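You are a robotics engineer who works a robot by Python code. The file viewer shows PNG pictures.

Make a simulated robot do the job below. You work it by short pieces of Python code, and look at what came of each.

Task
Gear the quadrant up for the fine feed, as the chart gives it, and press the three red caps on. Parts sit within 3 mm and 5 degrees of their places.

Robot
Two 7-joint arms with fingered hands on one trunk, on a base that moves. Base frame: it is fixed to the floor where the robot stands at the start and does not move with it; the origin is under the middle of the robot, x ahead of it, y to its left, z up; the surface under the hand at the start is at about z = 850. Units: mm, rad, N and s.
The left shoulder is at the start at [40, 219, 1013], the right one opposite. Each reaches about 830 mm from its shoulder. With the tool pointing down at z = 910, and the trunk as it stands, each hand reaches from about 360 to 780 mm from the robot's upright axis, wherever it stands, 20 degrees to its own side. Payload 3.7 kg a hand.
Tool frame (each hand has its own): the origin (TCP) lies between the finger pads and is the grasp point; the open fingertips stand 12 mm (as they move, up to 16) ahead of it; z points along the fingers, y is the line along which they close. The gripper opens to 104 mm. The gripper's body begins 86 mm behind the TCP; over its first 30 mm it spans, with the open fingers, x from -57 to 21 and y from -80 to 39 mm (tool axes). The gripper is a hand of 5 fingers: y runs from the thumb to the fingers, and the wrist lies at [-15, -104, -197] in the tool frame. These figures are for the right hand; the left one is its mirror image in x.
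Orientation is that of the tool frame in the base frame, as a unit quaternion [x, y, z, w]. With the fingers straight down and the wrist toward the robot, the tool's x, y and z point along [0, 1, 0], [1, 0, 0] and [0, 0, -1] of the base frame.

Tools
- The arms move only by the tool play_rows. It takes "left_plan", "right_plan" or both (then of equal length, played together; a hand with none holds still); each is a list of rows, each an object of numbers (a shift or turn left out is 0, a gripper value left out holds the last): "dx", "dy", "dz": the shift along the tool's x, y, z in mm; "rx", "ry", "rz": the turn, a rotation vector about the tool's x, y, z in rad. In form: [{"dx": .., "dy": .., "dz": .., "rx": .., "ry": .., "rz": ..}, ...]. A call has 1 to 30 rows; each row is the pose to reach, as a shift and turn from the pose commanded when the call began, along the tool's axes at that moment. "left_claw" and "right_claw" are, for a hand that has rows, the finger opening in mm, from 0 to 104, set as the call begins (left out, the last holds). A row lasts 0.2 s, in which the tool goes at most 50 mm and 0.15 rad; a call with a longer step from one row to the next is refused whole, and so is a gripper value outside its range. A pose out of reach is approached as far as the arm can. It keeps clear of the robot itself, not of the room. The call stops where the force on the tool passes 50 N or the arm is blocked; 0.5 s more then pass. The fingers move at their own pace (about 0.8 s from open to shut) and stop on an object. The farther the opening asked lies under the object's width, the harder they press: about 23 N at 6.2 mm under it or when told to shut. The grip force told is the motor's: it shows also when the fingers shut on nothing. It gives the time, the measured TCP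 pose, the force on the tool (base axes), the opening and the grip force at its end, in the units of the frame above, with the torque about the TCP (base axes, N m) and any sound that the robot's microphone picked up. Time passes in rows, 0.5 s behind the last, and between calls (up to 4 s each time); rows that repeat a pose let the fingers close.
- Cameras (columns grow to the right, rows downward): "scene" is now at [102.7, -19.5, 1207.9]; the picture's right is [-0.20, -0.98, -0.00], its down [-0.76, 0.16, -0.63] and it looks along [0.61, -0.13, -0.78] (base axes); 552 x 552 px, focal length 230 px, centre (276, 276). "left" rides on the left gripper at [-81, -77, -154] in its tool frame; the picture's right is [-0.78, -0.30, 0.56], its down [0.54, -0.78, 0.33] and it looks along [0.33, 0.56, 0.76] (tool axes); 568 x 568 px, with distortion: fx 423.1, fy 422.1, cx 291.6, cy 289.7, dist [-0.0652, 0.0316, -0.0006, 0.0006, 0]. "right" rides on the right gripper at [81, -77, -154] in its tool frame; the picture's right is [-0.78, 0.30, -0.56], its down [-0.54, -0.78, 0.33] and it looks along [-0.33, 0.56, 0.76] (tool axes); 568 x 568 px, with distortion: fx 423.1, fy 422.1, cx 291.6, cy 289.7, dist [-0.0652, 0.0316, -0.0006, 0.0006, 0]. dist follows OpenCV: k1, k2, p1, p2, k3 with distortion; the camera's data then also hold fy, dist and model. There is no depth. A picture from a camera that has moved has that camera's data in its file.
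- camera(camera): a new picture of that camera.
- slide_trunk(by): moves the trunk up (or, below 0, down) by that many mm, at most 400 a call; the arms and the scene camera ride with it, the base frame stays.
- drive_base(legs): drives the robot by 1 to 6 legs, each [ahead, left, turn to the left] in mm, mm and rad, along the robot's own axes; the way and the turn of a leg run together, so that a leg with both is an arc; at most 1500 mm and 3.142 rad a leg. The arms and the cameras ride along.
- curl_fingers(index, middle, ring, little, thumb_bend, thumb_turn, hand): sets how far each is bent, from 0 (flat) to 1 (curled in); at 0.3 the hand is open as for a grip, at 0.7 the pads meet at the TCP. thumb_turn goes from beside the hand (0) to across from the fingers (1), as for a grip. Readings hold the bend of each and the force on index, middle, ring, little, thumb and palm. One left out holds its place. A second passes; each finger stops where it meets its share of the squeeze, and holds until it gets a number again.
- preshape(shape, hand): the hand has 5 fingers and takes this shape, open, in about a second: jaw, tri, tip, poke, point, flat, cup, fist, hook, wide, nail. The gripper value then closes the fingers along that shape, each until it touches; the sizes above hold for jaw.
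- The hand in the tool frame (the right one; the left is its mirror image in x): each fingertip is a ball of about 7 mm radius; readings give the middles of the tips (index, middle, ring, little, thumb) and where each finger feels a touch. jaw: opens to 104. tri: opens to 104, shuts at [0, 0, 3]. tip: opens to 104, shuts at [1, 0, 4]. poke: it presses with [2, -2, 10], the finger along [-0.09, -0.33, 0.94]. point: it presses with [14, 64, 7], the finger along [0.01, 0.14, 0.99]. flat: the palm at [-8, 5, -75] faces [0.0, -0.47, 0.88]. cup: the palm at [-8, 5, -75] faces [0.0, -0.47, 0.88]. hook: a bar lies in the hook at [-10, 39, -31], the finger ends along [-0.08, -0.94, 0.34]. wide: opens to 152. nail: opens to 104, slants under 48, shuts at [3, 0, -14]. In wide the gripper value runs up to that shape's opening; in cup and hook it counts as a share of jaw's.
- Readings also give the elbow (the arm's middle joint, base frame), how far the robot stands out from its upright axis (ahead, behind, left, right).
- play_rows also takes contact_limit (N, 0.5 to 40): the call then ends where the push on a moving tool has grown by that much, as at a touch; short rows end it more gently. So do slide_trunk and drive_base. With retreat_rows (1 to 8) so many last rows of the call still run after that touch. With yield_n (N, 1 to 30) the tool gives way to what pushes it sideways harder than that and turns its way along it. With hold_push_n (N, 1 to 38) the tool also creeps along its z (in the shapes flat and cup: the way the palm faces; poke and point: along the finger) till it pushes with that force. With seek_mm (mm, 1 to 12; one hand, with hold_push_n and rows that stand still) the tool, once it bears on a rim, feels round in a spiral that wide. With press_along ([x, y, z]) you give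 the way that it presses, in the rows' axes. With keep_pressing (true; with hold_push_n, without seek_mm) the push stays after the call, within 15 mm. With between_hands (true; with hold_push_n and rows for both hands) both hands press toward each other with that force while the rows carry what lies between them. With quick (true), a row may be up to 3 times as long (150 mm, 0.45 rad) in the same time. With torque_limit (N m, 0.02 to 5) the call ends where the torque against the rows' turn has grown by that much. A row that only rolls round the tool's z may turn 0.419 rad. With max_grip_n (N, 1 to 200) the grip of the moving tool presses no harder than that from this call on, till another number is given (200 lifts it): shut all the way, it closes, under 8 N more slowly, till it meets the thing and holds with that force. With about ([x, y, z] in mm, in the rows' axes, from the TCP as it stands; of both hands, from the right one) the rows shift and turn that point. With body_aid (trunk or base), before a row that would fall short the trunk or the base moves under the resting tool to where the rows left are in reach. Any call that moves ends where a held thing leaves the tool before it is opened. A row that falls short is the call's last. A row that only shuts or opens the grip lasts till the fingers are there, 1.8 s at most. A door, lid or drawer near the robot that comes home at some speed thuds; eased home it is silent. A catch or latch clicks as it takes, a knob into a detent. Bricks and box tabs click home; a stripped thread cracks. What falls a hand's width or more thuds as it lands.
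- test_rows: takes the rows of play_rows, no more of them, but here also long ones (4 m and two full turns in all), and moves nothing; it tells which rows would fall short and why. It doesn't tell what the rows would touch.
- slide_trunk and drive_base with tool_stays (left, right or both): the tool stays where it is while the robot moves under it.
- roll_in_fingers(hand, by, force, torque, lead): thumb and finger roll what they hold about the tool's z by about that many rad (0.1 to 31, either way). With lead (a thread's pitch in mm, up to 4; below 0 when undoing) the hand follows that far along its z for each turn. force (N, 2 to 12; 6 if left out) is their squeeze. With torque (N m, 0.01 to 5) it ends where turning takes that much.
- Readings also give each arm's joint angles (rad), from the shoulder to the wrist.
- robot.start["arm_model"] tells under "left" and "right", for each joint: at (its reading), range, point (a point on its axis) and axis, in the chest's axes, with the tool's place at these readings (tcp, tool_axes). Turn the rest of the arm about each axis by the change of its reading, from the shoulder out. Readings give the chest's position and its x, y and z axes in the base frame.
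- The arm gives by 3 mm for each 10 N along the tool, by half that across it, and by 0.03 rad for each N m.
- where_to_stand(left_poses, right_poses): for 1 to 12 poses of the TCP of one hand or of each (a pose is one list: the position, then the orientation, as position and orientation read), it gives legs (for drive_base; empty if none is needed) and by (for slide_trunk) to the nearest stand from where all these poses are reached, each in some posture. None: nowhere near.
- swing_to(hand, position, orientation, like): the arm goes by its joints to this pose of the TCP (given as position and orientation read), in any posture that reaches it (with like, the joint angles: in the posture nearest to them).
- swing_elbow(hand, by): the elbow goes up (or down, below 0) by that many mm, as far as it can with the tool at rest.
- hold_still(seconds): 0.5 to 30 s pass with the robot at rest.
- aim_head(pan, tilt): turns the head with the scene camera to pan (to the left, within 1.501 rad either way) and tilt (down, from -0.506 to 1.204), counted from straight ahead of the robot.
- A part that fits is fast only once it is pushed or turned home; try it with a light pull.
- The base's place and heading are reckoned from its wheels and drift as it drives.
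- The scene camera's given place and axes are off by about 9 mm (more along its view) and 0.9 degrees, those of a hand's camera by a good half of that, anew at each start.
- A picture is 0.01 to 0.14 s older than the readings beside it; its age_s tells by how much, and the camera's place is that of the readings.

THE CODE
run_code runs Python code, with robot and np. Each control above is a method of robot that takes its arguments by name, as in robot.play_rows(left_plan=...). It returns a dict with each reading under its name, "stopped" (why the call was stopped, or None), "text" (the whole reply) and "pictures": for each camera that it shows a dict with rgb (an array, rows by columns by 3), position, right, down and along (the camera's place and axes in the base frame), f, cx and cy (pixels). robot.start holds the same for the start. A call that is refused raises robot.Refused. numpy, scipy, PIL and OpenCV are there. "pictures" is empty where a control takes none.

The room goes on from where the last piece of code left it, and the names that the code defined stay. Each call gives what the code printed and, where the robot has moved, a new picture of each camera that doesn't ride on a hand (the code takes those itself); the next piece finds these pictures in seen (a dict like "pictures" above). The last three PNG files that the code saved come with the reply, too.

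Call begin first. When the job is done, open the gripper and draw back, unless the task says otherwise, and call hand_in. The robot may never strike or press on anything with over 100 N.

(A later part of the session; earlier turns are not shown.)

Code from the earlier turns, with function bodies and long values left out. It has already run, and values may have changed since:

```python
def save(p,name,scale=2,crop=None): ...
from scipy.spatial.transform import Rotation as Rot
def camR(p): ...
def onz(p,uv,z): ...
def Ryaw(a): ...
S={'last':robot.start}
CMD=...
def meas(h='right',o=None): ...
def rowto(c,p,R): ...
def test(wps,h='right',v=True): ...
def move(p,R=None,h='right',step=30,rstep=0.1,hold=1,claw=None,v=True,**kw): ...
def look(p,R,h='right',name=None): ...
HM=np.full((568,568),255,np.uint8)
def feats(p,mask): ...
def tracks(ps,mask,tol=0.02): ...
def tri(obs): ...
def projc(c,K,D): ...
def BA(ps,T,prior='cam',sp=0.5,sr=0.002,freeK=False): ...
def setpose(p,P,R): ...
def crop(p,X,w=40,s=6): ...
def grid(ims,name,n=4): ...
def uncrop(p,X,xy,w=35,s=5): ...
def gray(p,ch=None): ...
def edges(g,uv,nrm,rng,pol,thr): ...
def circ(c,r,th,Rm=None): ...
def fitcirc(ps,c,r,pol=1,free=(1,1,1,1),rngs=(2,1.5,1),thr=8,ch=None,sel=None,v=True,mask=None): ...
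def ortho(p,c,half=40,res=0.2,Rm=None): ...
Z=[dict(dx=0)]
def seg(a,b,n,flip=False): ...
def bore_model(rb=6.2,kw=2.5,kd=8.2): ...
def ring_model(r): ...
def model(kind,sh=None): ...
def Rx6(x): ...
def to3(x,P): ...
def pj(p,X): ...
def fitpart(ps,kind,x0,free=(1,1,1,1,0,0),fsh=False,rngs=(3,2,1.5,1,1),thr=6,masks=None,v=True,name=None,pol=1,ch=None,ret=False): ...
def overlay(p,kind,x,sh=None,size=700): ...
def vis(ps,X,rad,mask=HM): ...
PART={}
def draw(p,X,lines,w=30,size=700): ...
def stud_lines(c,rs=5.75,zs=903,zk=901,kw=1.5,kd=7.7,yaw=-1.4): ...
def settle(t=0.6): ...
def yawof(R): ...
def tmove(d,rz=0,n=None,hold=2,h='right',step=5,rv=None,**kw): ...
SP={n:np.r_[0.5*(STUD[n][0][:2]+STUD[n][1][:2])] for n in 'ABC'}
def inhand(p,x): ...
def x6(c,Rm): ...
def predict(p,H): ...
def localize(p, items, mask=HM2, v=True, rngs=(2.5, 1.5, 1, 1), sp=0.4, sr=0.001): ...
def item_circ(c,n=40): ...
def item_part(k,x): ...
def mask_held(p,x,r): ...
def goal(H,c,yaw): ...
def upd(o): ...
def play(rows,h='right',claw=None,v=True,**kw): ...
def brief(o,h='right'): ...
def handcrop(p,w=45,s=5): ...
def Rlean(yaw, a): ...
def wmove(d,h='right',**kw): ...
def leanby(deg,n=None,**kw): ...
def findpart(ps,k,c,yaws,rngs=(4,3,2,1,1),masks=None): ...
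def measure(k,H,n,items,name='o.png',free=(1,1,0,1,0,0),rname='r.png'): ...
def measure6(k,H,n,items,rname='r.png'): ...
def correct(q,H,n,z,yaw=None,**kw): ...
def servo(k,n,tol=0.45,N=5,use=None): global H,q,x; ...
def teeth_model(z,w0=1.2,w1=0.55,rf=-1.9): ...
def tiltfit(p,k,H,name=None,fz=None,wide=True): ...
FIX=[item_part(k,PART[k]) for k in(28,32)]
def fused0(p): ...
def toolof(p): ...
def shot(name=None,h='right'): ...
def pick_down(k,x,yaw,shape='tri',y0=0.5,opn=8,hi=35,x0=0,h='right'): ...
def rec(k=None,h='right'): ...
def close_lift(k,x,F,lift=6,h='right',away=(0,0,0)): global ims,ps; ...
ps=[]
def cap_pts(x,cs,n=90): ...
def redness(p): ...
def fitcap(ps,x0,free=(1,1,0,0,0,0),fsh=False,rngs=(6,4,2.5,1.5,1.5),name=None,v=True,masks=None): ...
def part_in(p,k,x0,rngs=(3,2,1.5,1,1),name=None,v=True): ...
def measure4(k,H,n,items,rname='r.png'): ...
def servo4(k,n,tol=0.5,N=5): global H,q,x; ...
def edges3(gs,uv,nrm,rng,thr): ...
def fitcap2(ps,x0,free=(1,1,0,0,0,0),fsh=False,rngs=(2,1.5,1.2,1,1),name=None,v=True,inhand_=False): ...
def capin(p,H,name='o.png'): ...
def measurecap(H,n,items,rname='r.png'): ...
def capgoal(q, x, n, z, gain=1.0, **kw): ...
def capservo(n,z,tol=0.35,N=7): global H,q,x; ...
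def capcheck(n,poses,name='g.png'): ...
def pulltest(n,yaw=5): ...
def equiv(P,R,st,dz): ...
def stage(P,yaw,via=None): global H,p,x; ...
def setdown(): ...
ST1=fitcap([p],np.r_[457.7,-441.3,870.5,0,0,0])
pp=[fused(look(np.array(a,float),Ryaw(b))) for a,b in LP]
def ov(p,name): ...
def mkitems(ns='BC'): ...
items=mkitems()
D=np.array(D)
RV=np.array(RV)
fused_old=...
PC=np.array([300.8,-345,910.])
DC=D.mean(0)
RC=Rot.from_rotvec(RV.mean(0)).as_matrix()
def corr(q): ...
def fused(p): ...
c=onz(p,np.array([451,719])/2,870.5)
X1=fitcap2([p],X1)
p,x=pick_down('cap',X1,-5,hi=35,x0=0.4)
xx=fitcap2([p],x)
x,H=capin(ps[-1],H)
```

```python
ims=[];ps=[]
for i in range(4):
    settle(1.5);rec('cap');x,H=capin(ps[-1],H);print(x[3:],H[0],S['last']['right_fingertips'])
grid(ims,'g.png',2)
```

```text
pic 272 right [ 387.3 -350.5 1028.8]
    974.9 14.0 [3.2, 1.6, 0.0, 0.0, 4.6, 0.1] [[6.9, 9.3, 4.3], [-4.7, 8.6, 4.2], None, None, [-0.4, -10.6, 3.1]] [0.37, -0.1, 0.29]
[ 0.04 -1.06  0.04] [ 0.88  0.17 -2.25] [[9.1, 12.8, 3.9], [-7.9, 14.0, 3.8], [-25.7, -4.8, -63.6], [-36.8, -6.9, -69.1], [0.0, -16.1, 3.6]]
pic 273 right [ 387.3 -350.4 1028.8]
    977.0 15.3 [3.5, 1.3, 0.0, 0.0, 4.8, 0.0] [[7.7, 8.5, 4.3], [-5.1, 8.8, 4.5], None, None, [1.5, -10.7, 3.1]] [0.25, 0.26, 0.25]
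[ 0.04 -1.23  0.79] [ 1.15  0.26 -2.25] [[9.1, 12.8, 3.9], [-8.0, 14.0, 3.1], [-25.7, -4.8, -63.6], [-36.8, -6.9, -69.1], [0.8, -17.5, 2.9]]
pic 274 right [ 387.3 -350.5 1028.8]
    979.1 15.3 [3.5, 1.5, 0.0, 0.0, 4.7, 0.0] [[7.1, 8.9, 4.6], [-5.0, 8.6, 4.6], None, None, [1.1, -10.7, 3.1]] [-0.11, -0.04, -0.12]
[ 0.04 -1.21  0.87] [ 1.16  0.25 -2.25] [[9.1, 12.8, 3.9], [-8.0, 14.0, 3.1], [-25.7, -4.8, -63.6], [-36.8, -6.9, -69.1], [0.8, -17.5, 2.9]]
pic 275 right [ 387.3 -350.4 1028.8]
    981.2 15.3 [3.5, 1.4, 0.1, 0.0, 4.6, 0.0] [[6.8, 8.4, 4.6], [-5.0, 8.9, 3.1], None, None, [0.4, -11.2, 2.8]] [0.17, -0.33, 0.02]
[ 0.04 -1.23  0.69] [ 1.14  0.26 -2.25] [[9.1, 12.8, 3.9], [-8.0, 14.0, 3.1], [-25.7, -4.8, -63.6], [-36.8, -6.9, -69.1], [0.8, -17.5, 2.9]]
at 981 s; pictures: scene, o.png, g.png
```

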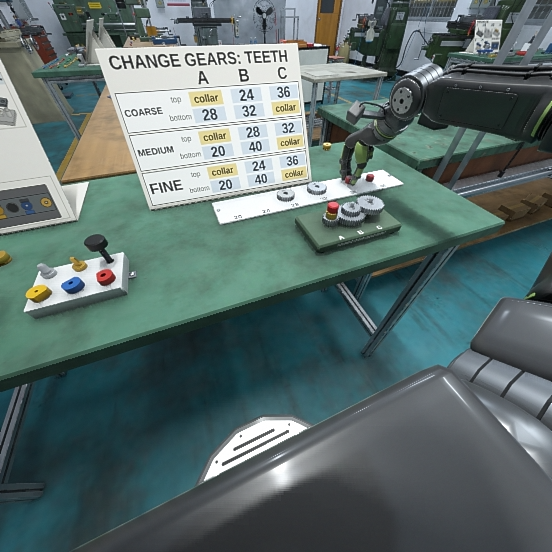

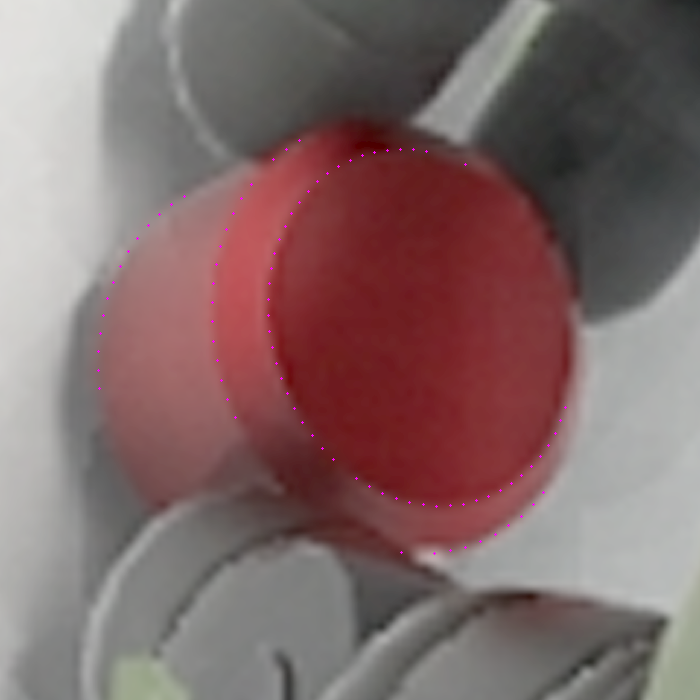

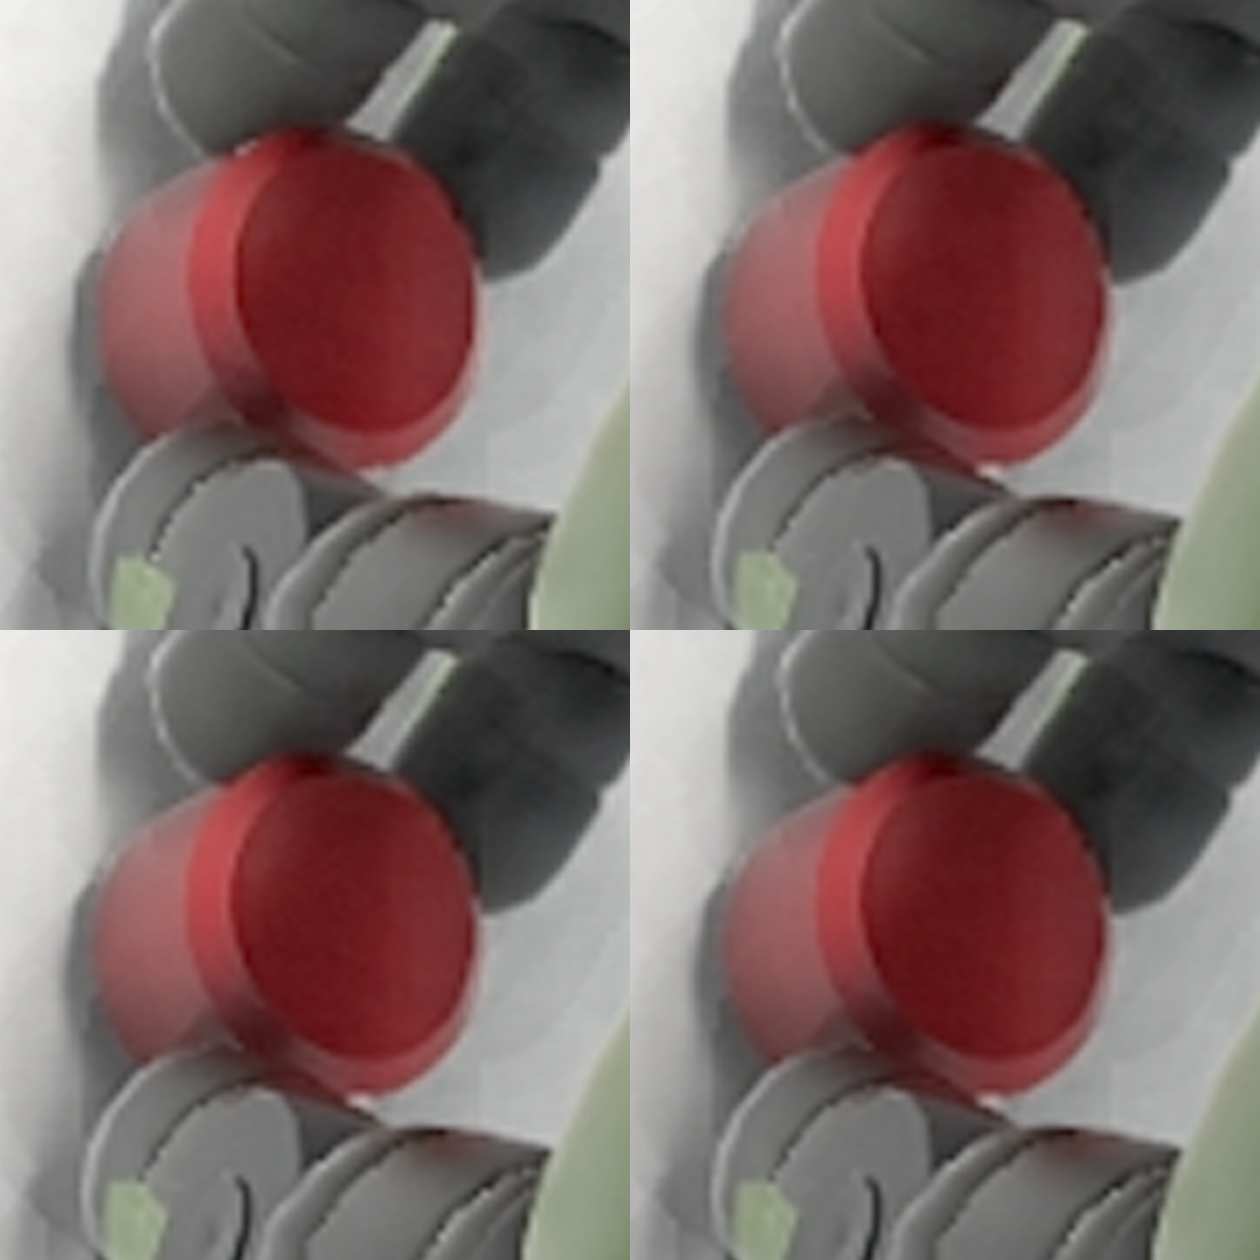

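```python
t,R=meas();move(np.r_[t[:2],882],None,step=4,v=False)
move([415,-410,884],Ryaw(0),step=12,rstep=0.03,v=False,hold=0)
move([390,-385,934],Ryaw(3),step=12,rstep=0.03,v=False,hold=0)
o=move(np.r_[SP['B']+[0,-2.3],933],Ryaw(5),step=12,rstep=0.03)
capA=lambda: item_part('cap',PART['capA'])
items=mkitems('C')
q,x,H=measurecap(H,'B',items+FIX)
capservo('B',931.5)
ov(q,'a.png')
```

```text
t=988.5 p=[300.5, -327.2, 933.1] F=[-0.2, 0.9, 0.7] T=[0.03, 0.02, 0.02] gap=16.9 grip=5.0 ff=[3.5, 1.4, 0.0, 0.0, 4.6, 0.0]
   right_touch: [[7.2, 8.2, 3.8], [-5.3, 8.6, 2.8], None, None, [0.7, -10.7, 2.7]]
pic 276 right [ 216.2 -253.3 1087.1]
loc [ 0.51  0.54 -0.52  0.01 -0.13 -0.11] n [74, 39, 142, 92] mad 0.099
top [-0.07 -1.45] bottom [-0.19 -1.19] ztop 935.05 tilt [1.05 0.51] in hand [ 0.56  0.29 -2.25] [3.5, 1.4, 0.1, 0.0, 4.7, 0.1] [-0.21, -0.3, -0.08]
pic 277 right [ 214.1 -249.4 1081.7]
loc [ 1.11 -0.14 -0.64 -0.21  0.12  0.23] n [67, 38, 142, 97] mad 0.099
top [-0.19 -0.15] bottom [-0.23 -0.04] ztop 931.49 tilt [0.46 0.16] in hand [ 0.58  0.25 -2.25] [3.6, 1.3, 0.0, 0.0, 4.7, 0.0] [0.09, -0.17, -0.08]
at 990 s; pictures: scene, r.png, o.png, a.png
```

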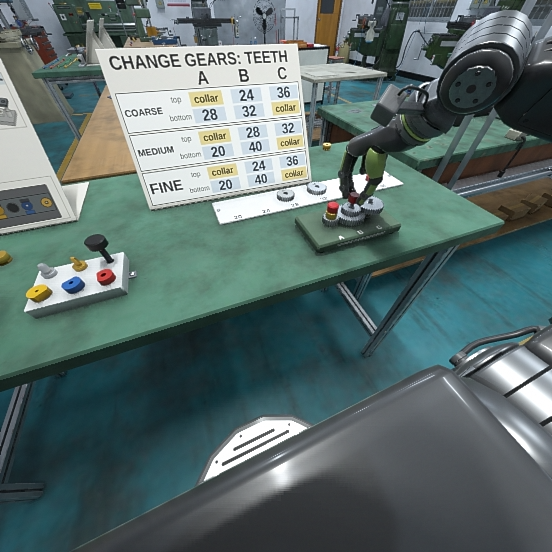

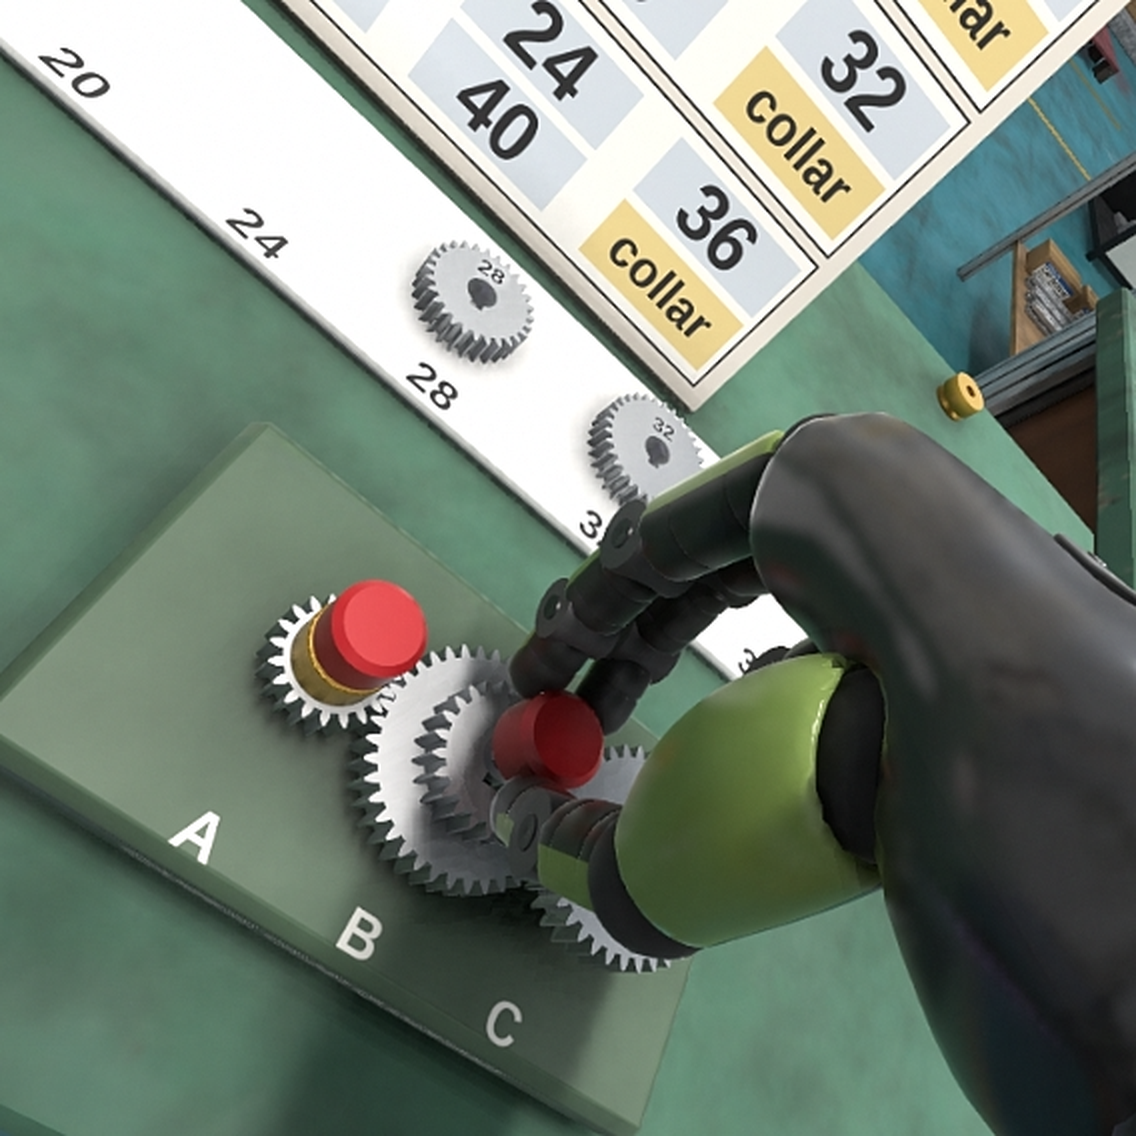

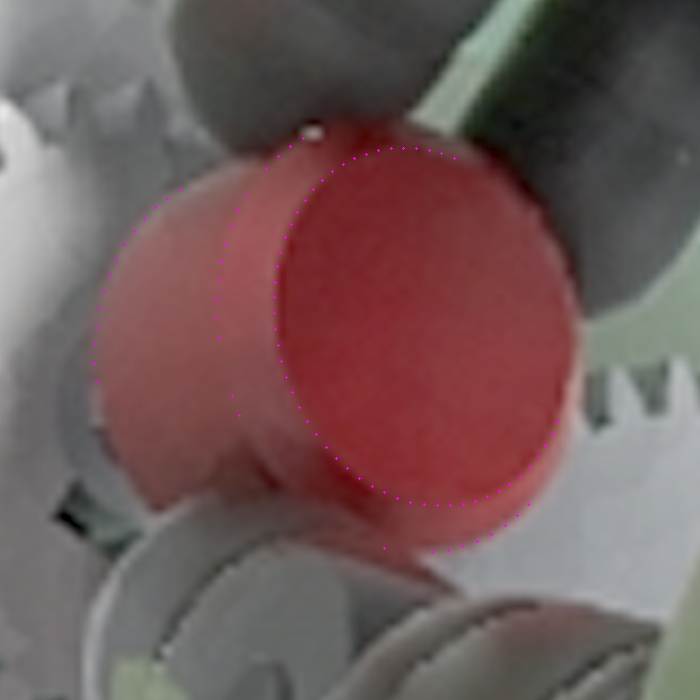

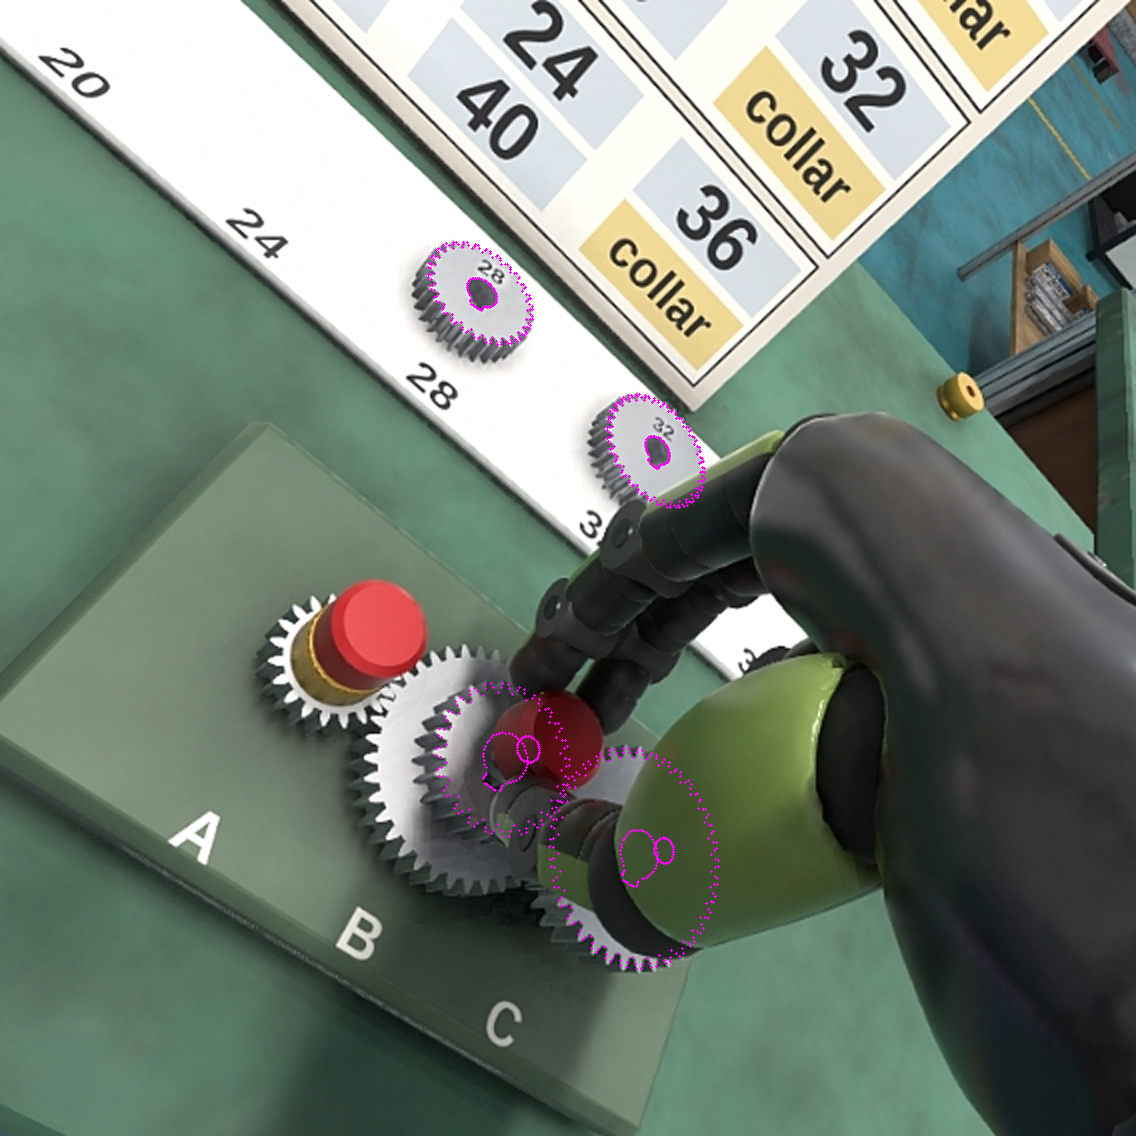

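```python
xa=fitcap2([q],np.r_[SP['A'],920,0,0,0],free=(1,1,1,0,0,0));print(xa[:2]-SP['A'],xa[2])
o=wmove((0,0,-12.5),step=0.6,hold=1,contact_limit=2)
q,x,H=measurecap(H,'B',items+FIX)
```

```text
cap2 [ 302.64 -278.45  920.04    0.      0.      0.  ]  n 120 mad 0.098
[ 0.13 -0.13] 920.0370669171263
t=994.9 p=[301.4, -325.0, 916.8] F=[-0.3, 0.7, 1.2] T=[0.01, 0.0, -0.03] gap=15.1 grip=5.3 ff=[4.0, 1.1, 0.0, 0.1, 4.7, 0.0]
   right_touch: [[5.9, 7.7, 4.2], [-5.1, 9.5, 2.6], None, None, [-0.6, -11.2, 2.8]]
pic 278 right [ 215.  -249.5 1069.5]
loc [ 0.21  0.21 -0.43  0.01  0.11  0.22] n [29, 27, 146, 107] mad 0.099
top [ 0.11 -0.05] bottom [ 0.28 -0.52] ztop 919.31 tilt [-1.92 -0.73] in hand [ 0.4   0.03 -2.25] [4.0, 1.1, 0.0, 0.0, 4.7, 0.0] [0.01, 0.19, 1.21]
at 996 s; pictures: scene, r.png, o.png
```

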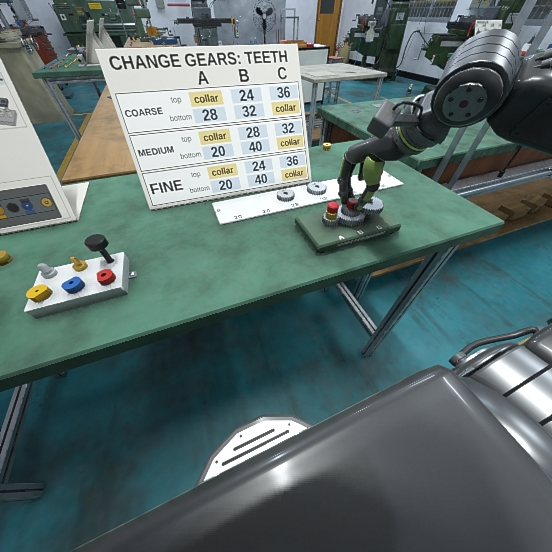

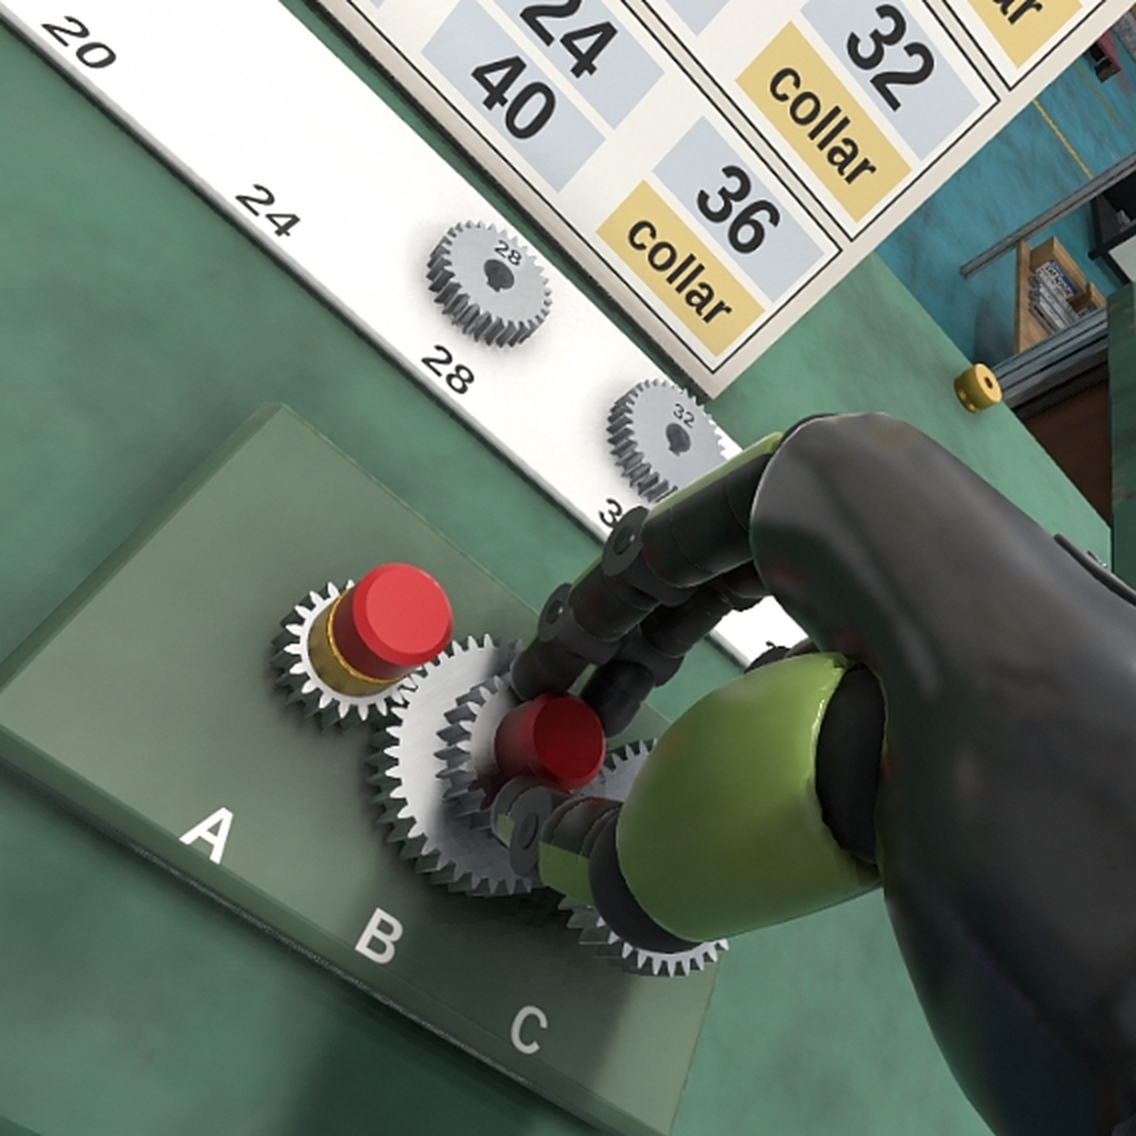

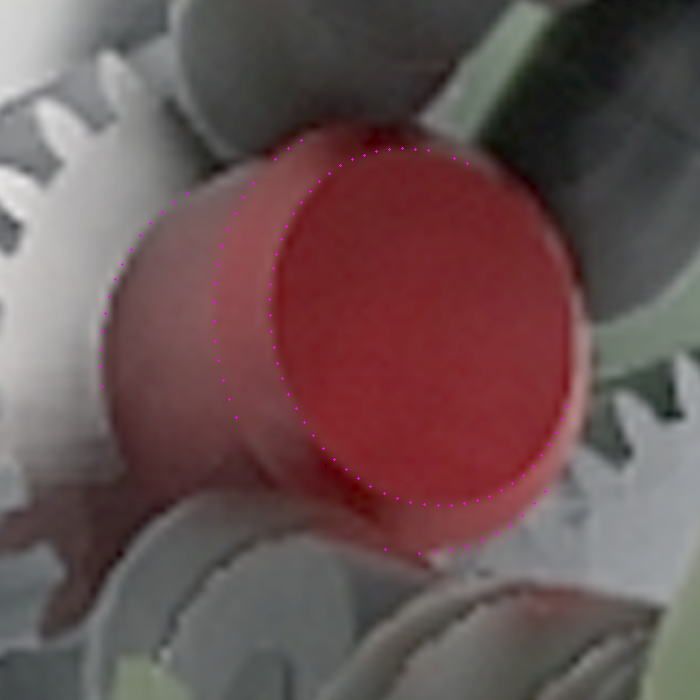

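```python
wmove((0,0,0.6),v=False,hold=1)
play(Z*4,claw=33,v=False);wmove((0,0,45),step=8,v=False)
p=shot();q=localize(p,items+FIX,HM);xb=fitcap([q],np.r_[SP['B'],920,0,0,0],free=(1,1,1,0,0,0),rngs=(2.5,1.5));xb=fitcap2([q],xb,free=(1,1,1,0,1,1),name='o.png')
upd(robot.preshape(shape='poke',hand='right'));print(S['last']['right_fingertips'])
def pokeover(n,z=931,yaw=5):
    R=Ryaw(yaw);tip=np.array([5,4,10.5])
    P=np.r_[SP[n]+DC[:2],z]-R@tip
    move(P+[0,0,12],R,v=False);move(P,R,step=4,v=False)
    for i in range(3):
        p=shot('r.png');q=localize(p,items+FIX,HM);t,Rr=toolof(q);c=t+Rr@tip;e=SP[n]-c[:2];print('tip',c,e)
        if np.linalg.norm(e)<1: break
        wmove(np.r_[e*0.8,0],v=False)
pokeover('B')
```

```text
pic 279 right [ 215.6 -249.1 1114.6]
loc [-0.03  0.42 -0.24  0.03  0.08  0.33] n [82, 51, 148, 59] mad 0.101
cap [ 303.53 -325.6   913.06    0.      0.      0.  ]  n 99 mad 0.271
cap2 [ 301.31 -323.72  919.2     0.      0.6    -0.72]  n 124 mad 0.096
[[1.6, 5.0, 3.9], [-8.4, -4.2, -45.4], [-23.9, -7.4, -48.8], [-39.0, -8.2, -56.7], [9.2, 0.2, -39.6]]
pic 280 right [ 212.4 -255.1 1096. ]
loc [ 0.44  0.06 -0.35  0.03  0.06  0.02] n [85, 30, 146, 88] mad 0.1
tip [ 300.48 -322.31  931.4 ] [ 0.88 -1.01]
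pic 281 right [ 213.8 -255.9 1095.7]
loc [-0.28 -0.11  0.24  0.17  0.16  0.16] n [83, 33, 146, 89] mad 0.1
tip [ 301.86 -323.18  931.43] [-0.49 -0.14]
at 1005 s; pictures: scene, o.png, r.png
```

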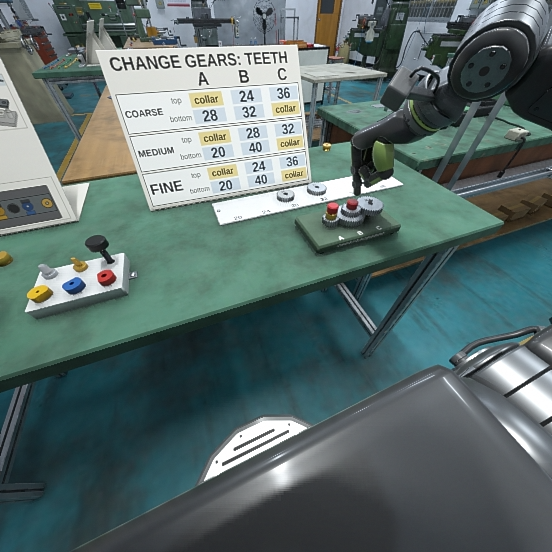

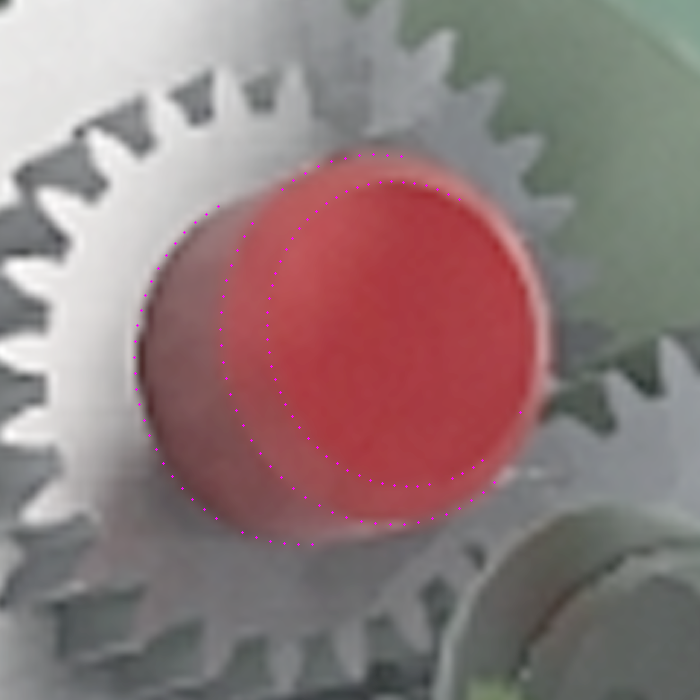

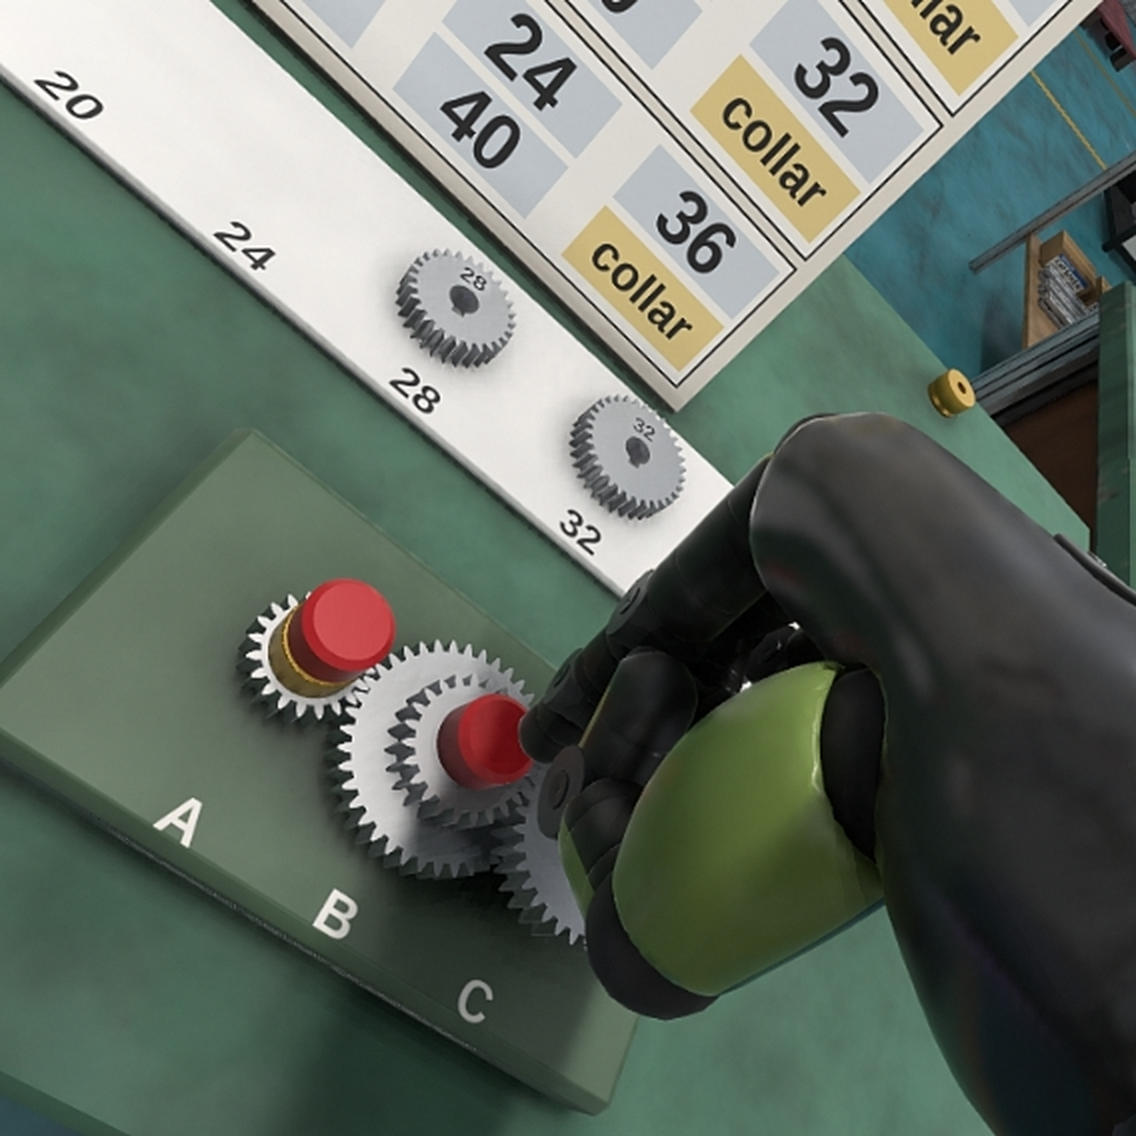

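```python
def press(forces=(8,15)):
    wmove((0,0,-6),step=2,v=False,hold=0,contact_limit=2)
    o=wmove((0,0,-9),step=0.7,hold=0,contact_limit=2)
    assert o['stopped']
    for F in forces:
        o=play(Z*10,hold_push_n=F,press_along=[0,0,1])
        if 'snap' in o['text']: break
    p=shot('r.png')
    return o
o=press()
```

```text
t=1008.9 p=[298.5, -328.9, 931.1] F=[-0.6, -0.5, 0.9] T=[-0.02, 0.03, 0.01] gap=0.4 grip=0.1 ff=[0.1, 0.1, 0.0, 0.0, 0.0, 0.1]
   stopped in row 10 (right hand): the force on the tool changed by as much as was asked; the commanded pose now lies on the row's line, as far along as the tool got
t=1011.4 p=[298.5, -330.3, 929.2] F=[1.39, -1.5, 7.43] T=[0.06, -0.05, 0.01] gap=0.4 grip=0.0 ff=[8.7, 0.0, 0.1, 0.0, 0.0, 0.1]
   right_touch: [[5.3, 2.6, 10.8], None, None, None, None]
t=1013.9 p=[298.3, -330.5, 928.7] F=[1.21, -2.75, 14.31] T=[0.1, -0.05, -0.01] gap=0.4 grip=0.1 ff=[16.0, 0.1, 0.1, 0.0, 0.1, 0.1]
   right_touch: [[5.4, 3.2, 9.6], None, None, None, None]
   heard: snap
pic 282 right [ 210.4 -255.3 1082.4]
at 1014 s; pictures: scene, r.png
```

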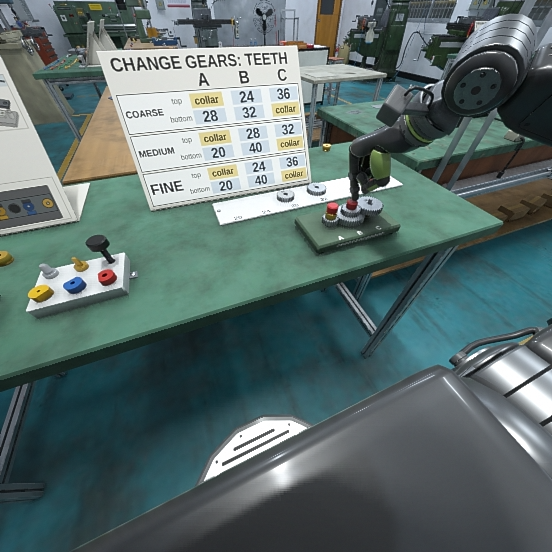

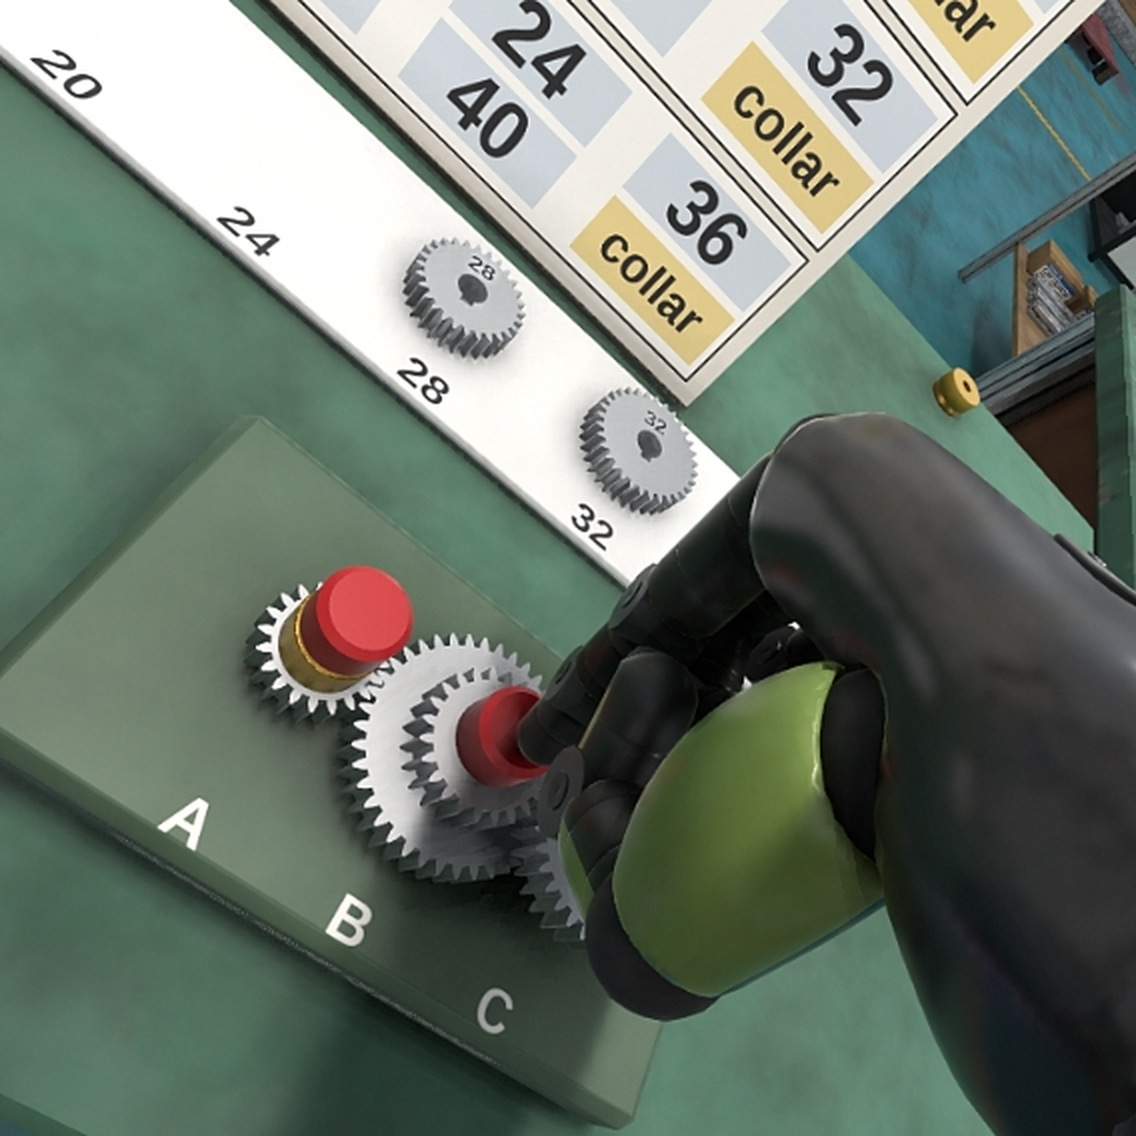

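```python
wmove((0,0,30),step=6,v=False)
pulltest('B')
p=shot('r.png');q=localize(p,items+FIX,HM);xb=fitcap2([q],np.r_[SP['B'],919.6,0,0,0],free=(1,1,1,0,1,1),name='o.png');print(xb[:2]-SP['B'])
```

```text
pic 283 right [ 217.  -248.8 1075.2]
in tool [-2.55 -0.33  1.62]
t=1024.3 p=[301.4, -325.7, 918.1] F=[0.15, -0.22, 0.09] T=[-0.03, 0.02, -0.04] gap=14.8 grip=6.1 ff=[3.2, 3.0, 0.1, 0.0, 6.1, 0.1]
   right_touch: [[7.2, 9.0, 4.1], [-5.7, 9.0, 3.6], None, None, [-0.1, -11.3, 3.0]]
t=1026.7 p=[301.4, -326.1, 918.4] F=[-0.2, 0.8, -0.9] T=[0.02, 0.0, -0.04] gap=14.8 grip=5.6 ff=[3.5, 2.5, 0.0, 0.1, 5.8, 0.1]
   right_touch: [[7.5, 8.8, 4.0], [-5.7, 9.7, 4.1], None, None, [0.1, -10.3, 2.8]]
   stopped in row 8 (right hand): the force on the tool changed by as much as was asked; the commanded pose now lies on the row's line, as far along as the tool got
t=1027.3 p=[301.4, -326.1, 918.4] F=[-0.54, 0.9, 0.0] T=[0.03, 0.03, 0.04] gap=14.8 grip=6.1 ff=[3.3, 2.4, 0.0, 0.1, 5.8, 0.1]
   right_touch: [[7.0, 8.9, 4.4], [-5.1, 8.8, 4.0], None, None, [0.3, -10.8, 2.8]]
pic 284 right [ 216.5 -252.5 1107.2]
loc [0.13 0.06 0.23 0.16 0.13 0.22] n [76, 41, 145, 64] mad 0.099
cap2 [ 301.61 -323.48  919.92    0.     -0.12    0.17]  n 129 mad 0.1
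[ 0.25 -0.16]
at 1032 s; pictures: scene, r.png, o.png
```

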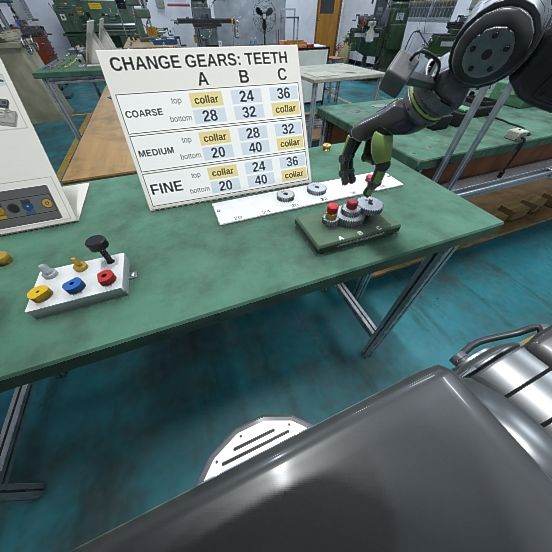

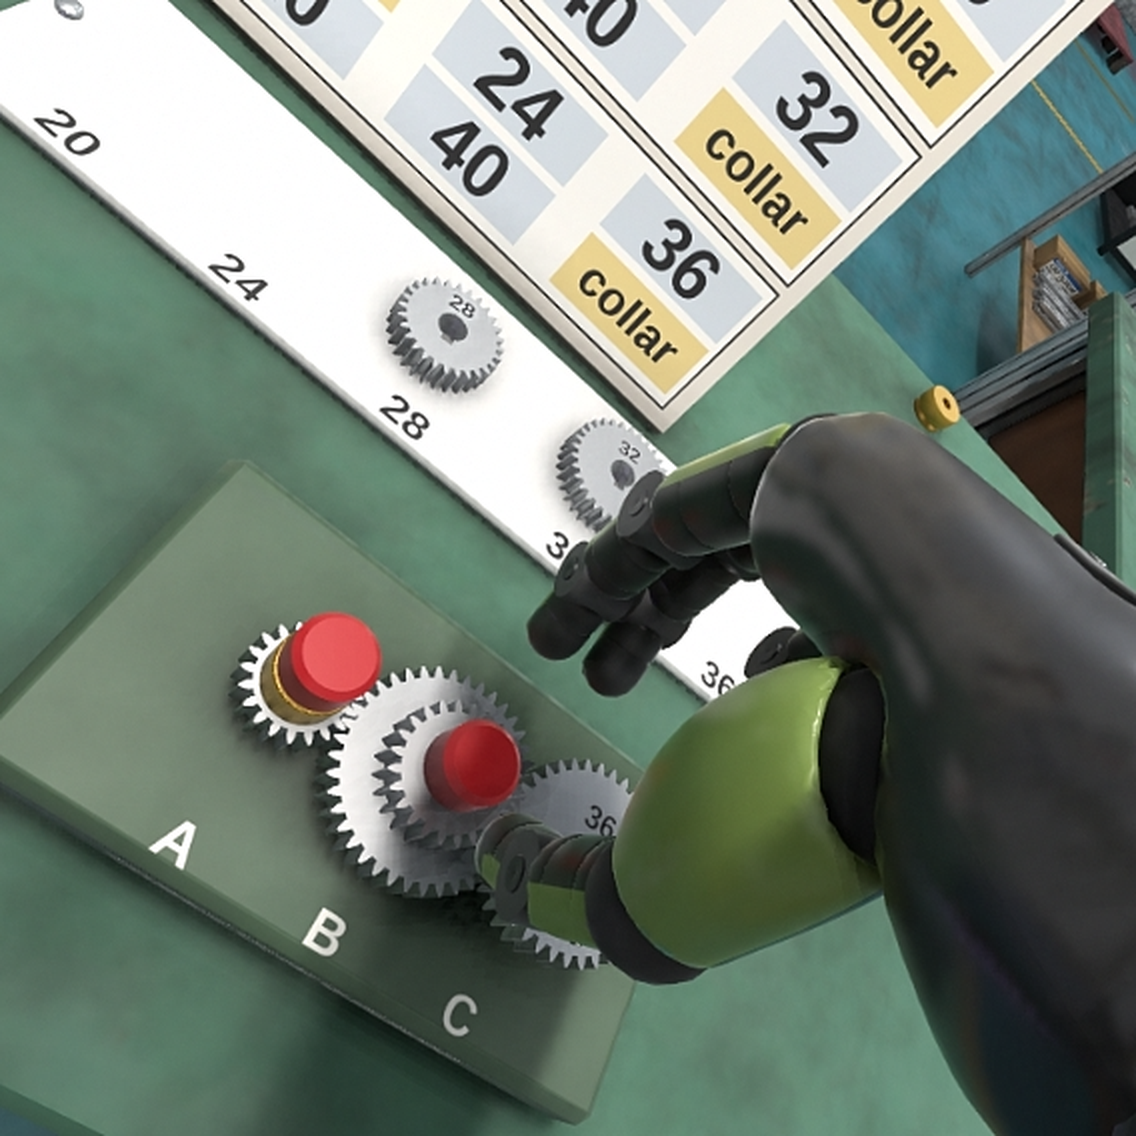

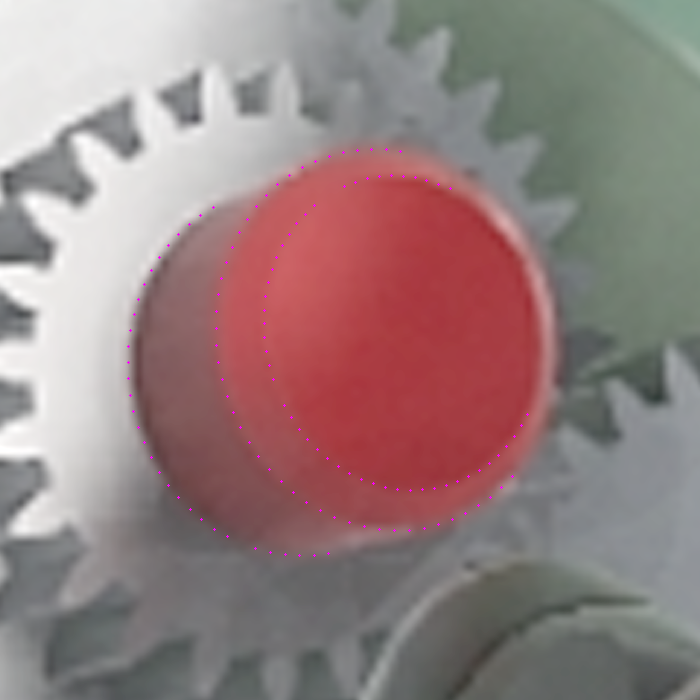

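```python
PART['capB']=xb
CMD['right']=meas()
test([(np.array([440,-505,935.]),Ryaw(-10)),(np.array([455,-505,866.]),Ryaw(-10))])
move([360,-400,955],Ryaw(0),v=False,hold=0)
p=fused(look(np.array([440,-505,925.]),Ryaw(-10)));save(p,'r.png',2)
X2=fitcap([p],np.r_[455.2,-502.8,870.5,0,0,0]);X2=fitcap2([p],X2,name='o.png')
```

```text
every row is in reach
right fingertips at the last pose, as now bent (base frame): [[481.0, -500.0, 864.0], [478.0, -517.0, 864.0], [444.0, -528.0, 922.0], [440.0, -538.0, 929.0], [430.0, -500.0, 864.0]]
pic 285 right [ 377.  -409.4 1080.7]
cap [ 455.32 -502.92  870.5     0.      0.      0.  ]  n 97 mad 0.372
cap2 [ 455.22 -502.76  870.5     0.      0.      0.  ]  n 114 mad 0.1
at 1035 s; pictures: scene, r.png, o.png
```

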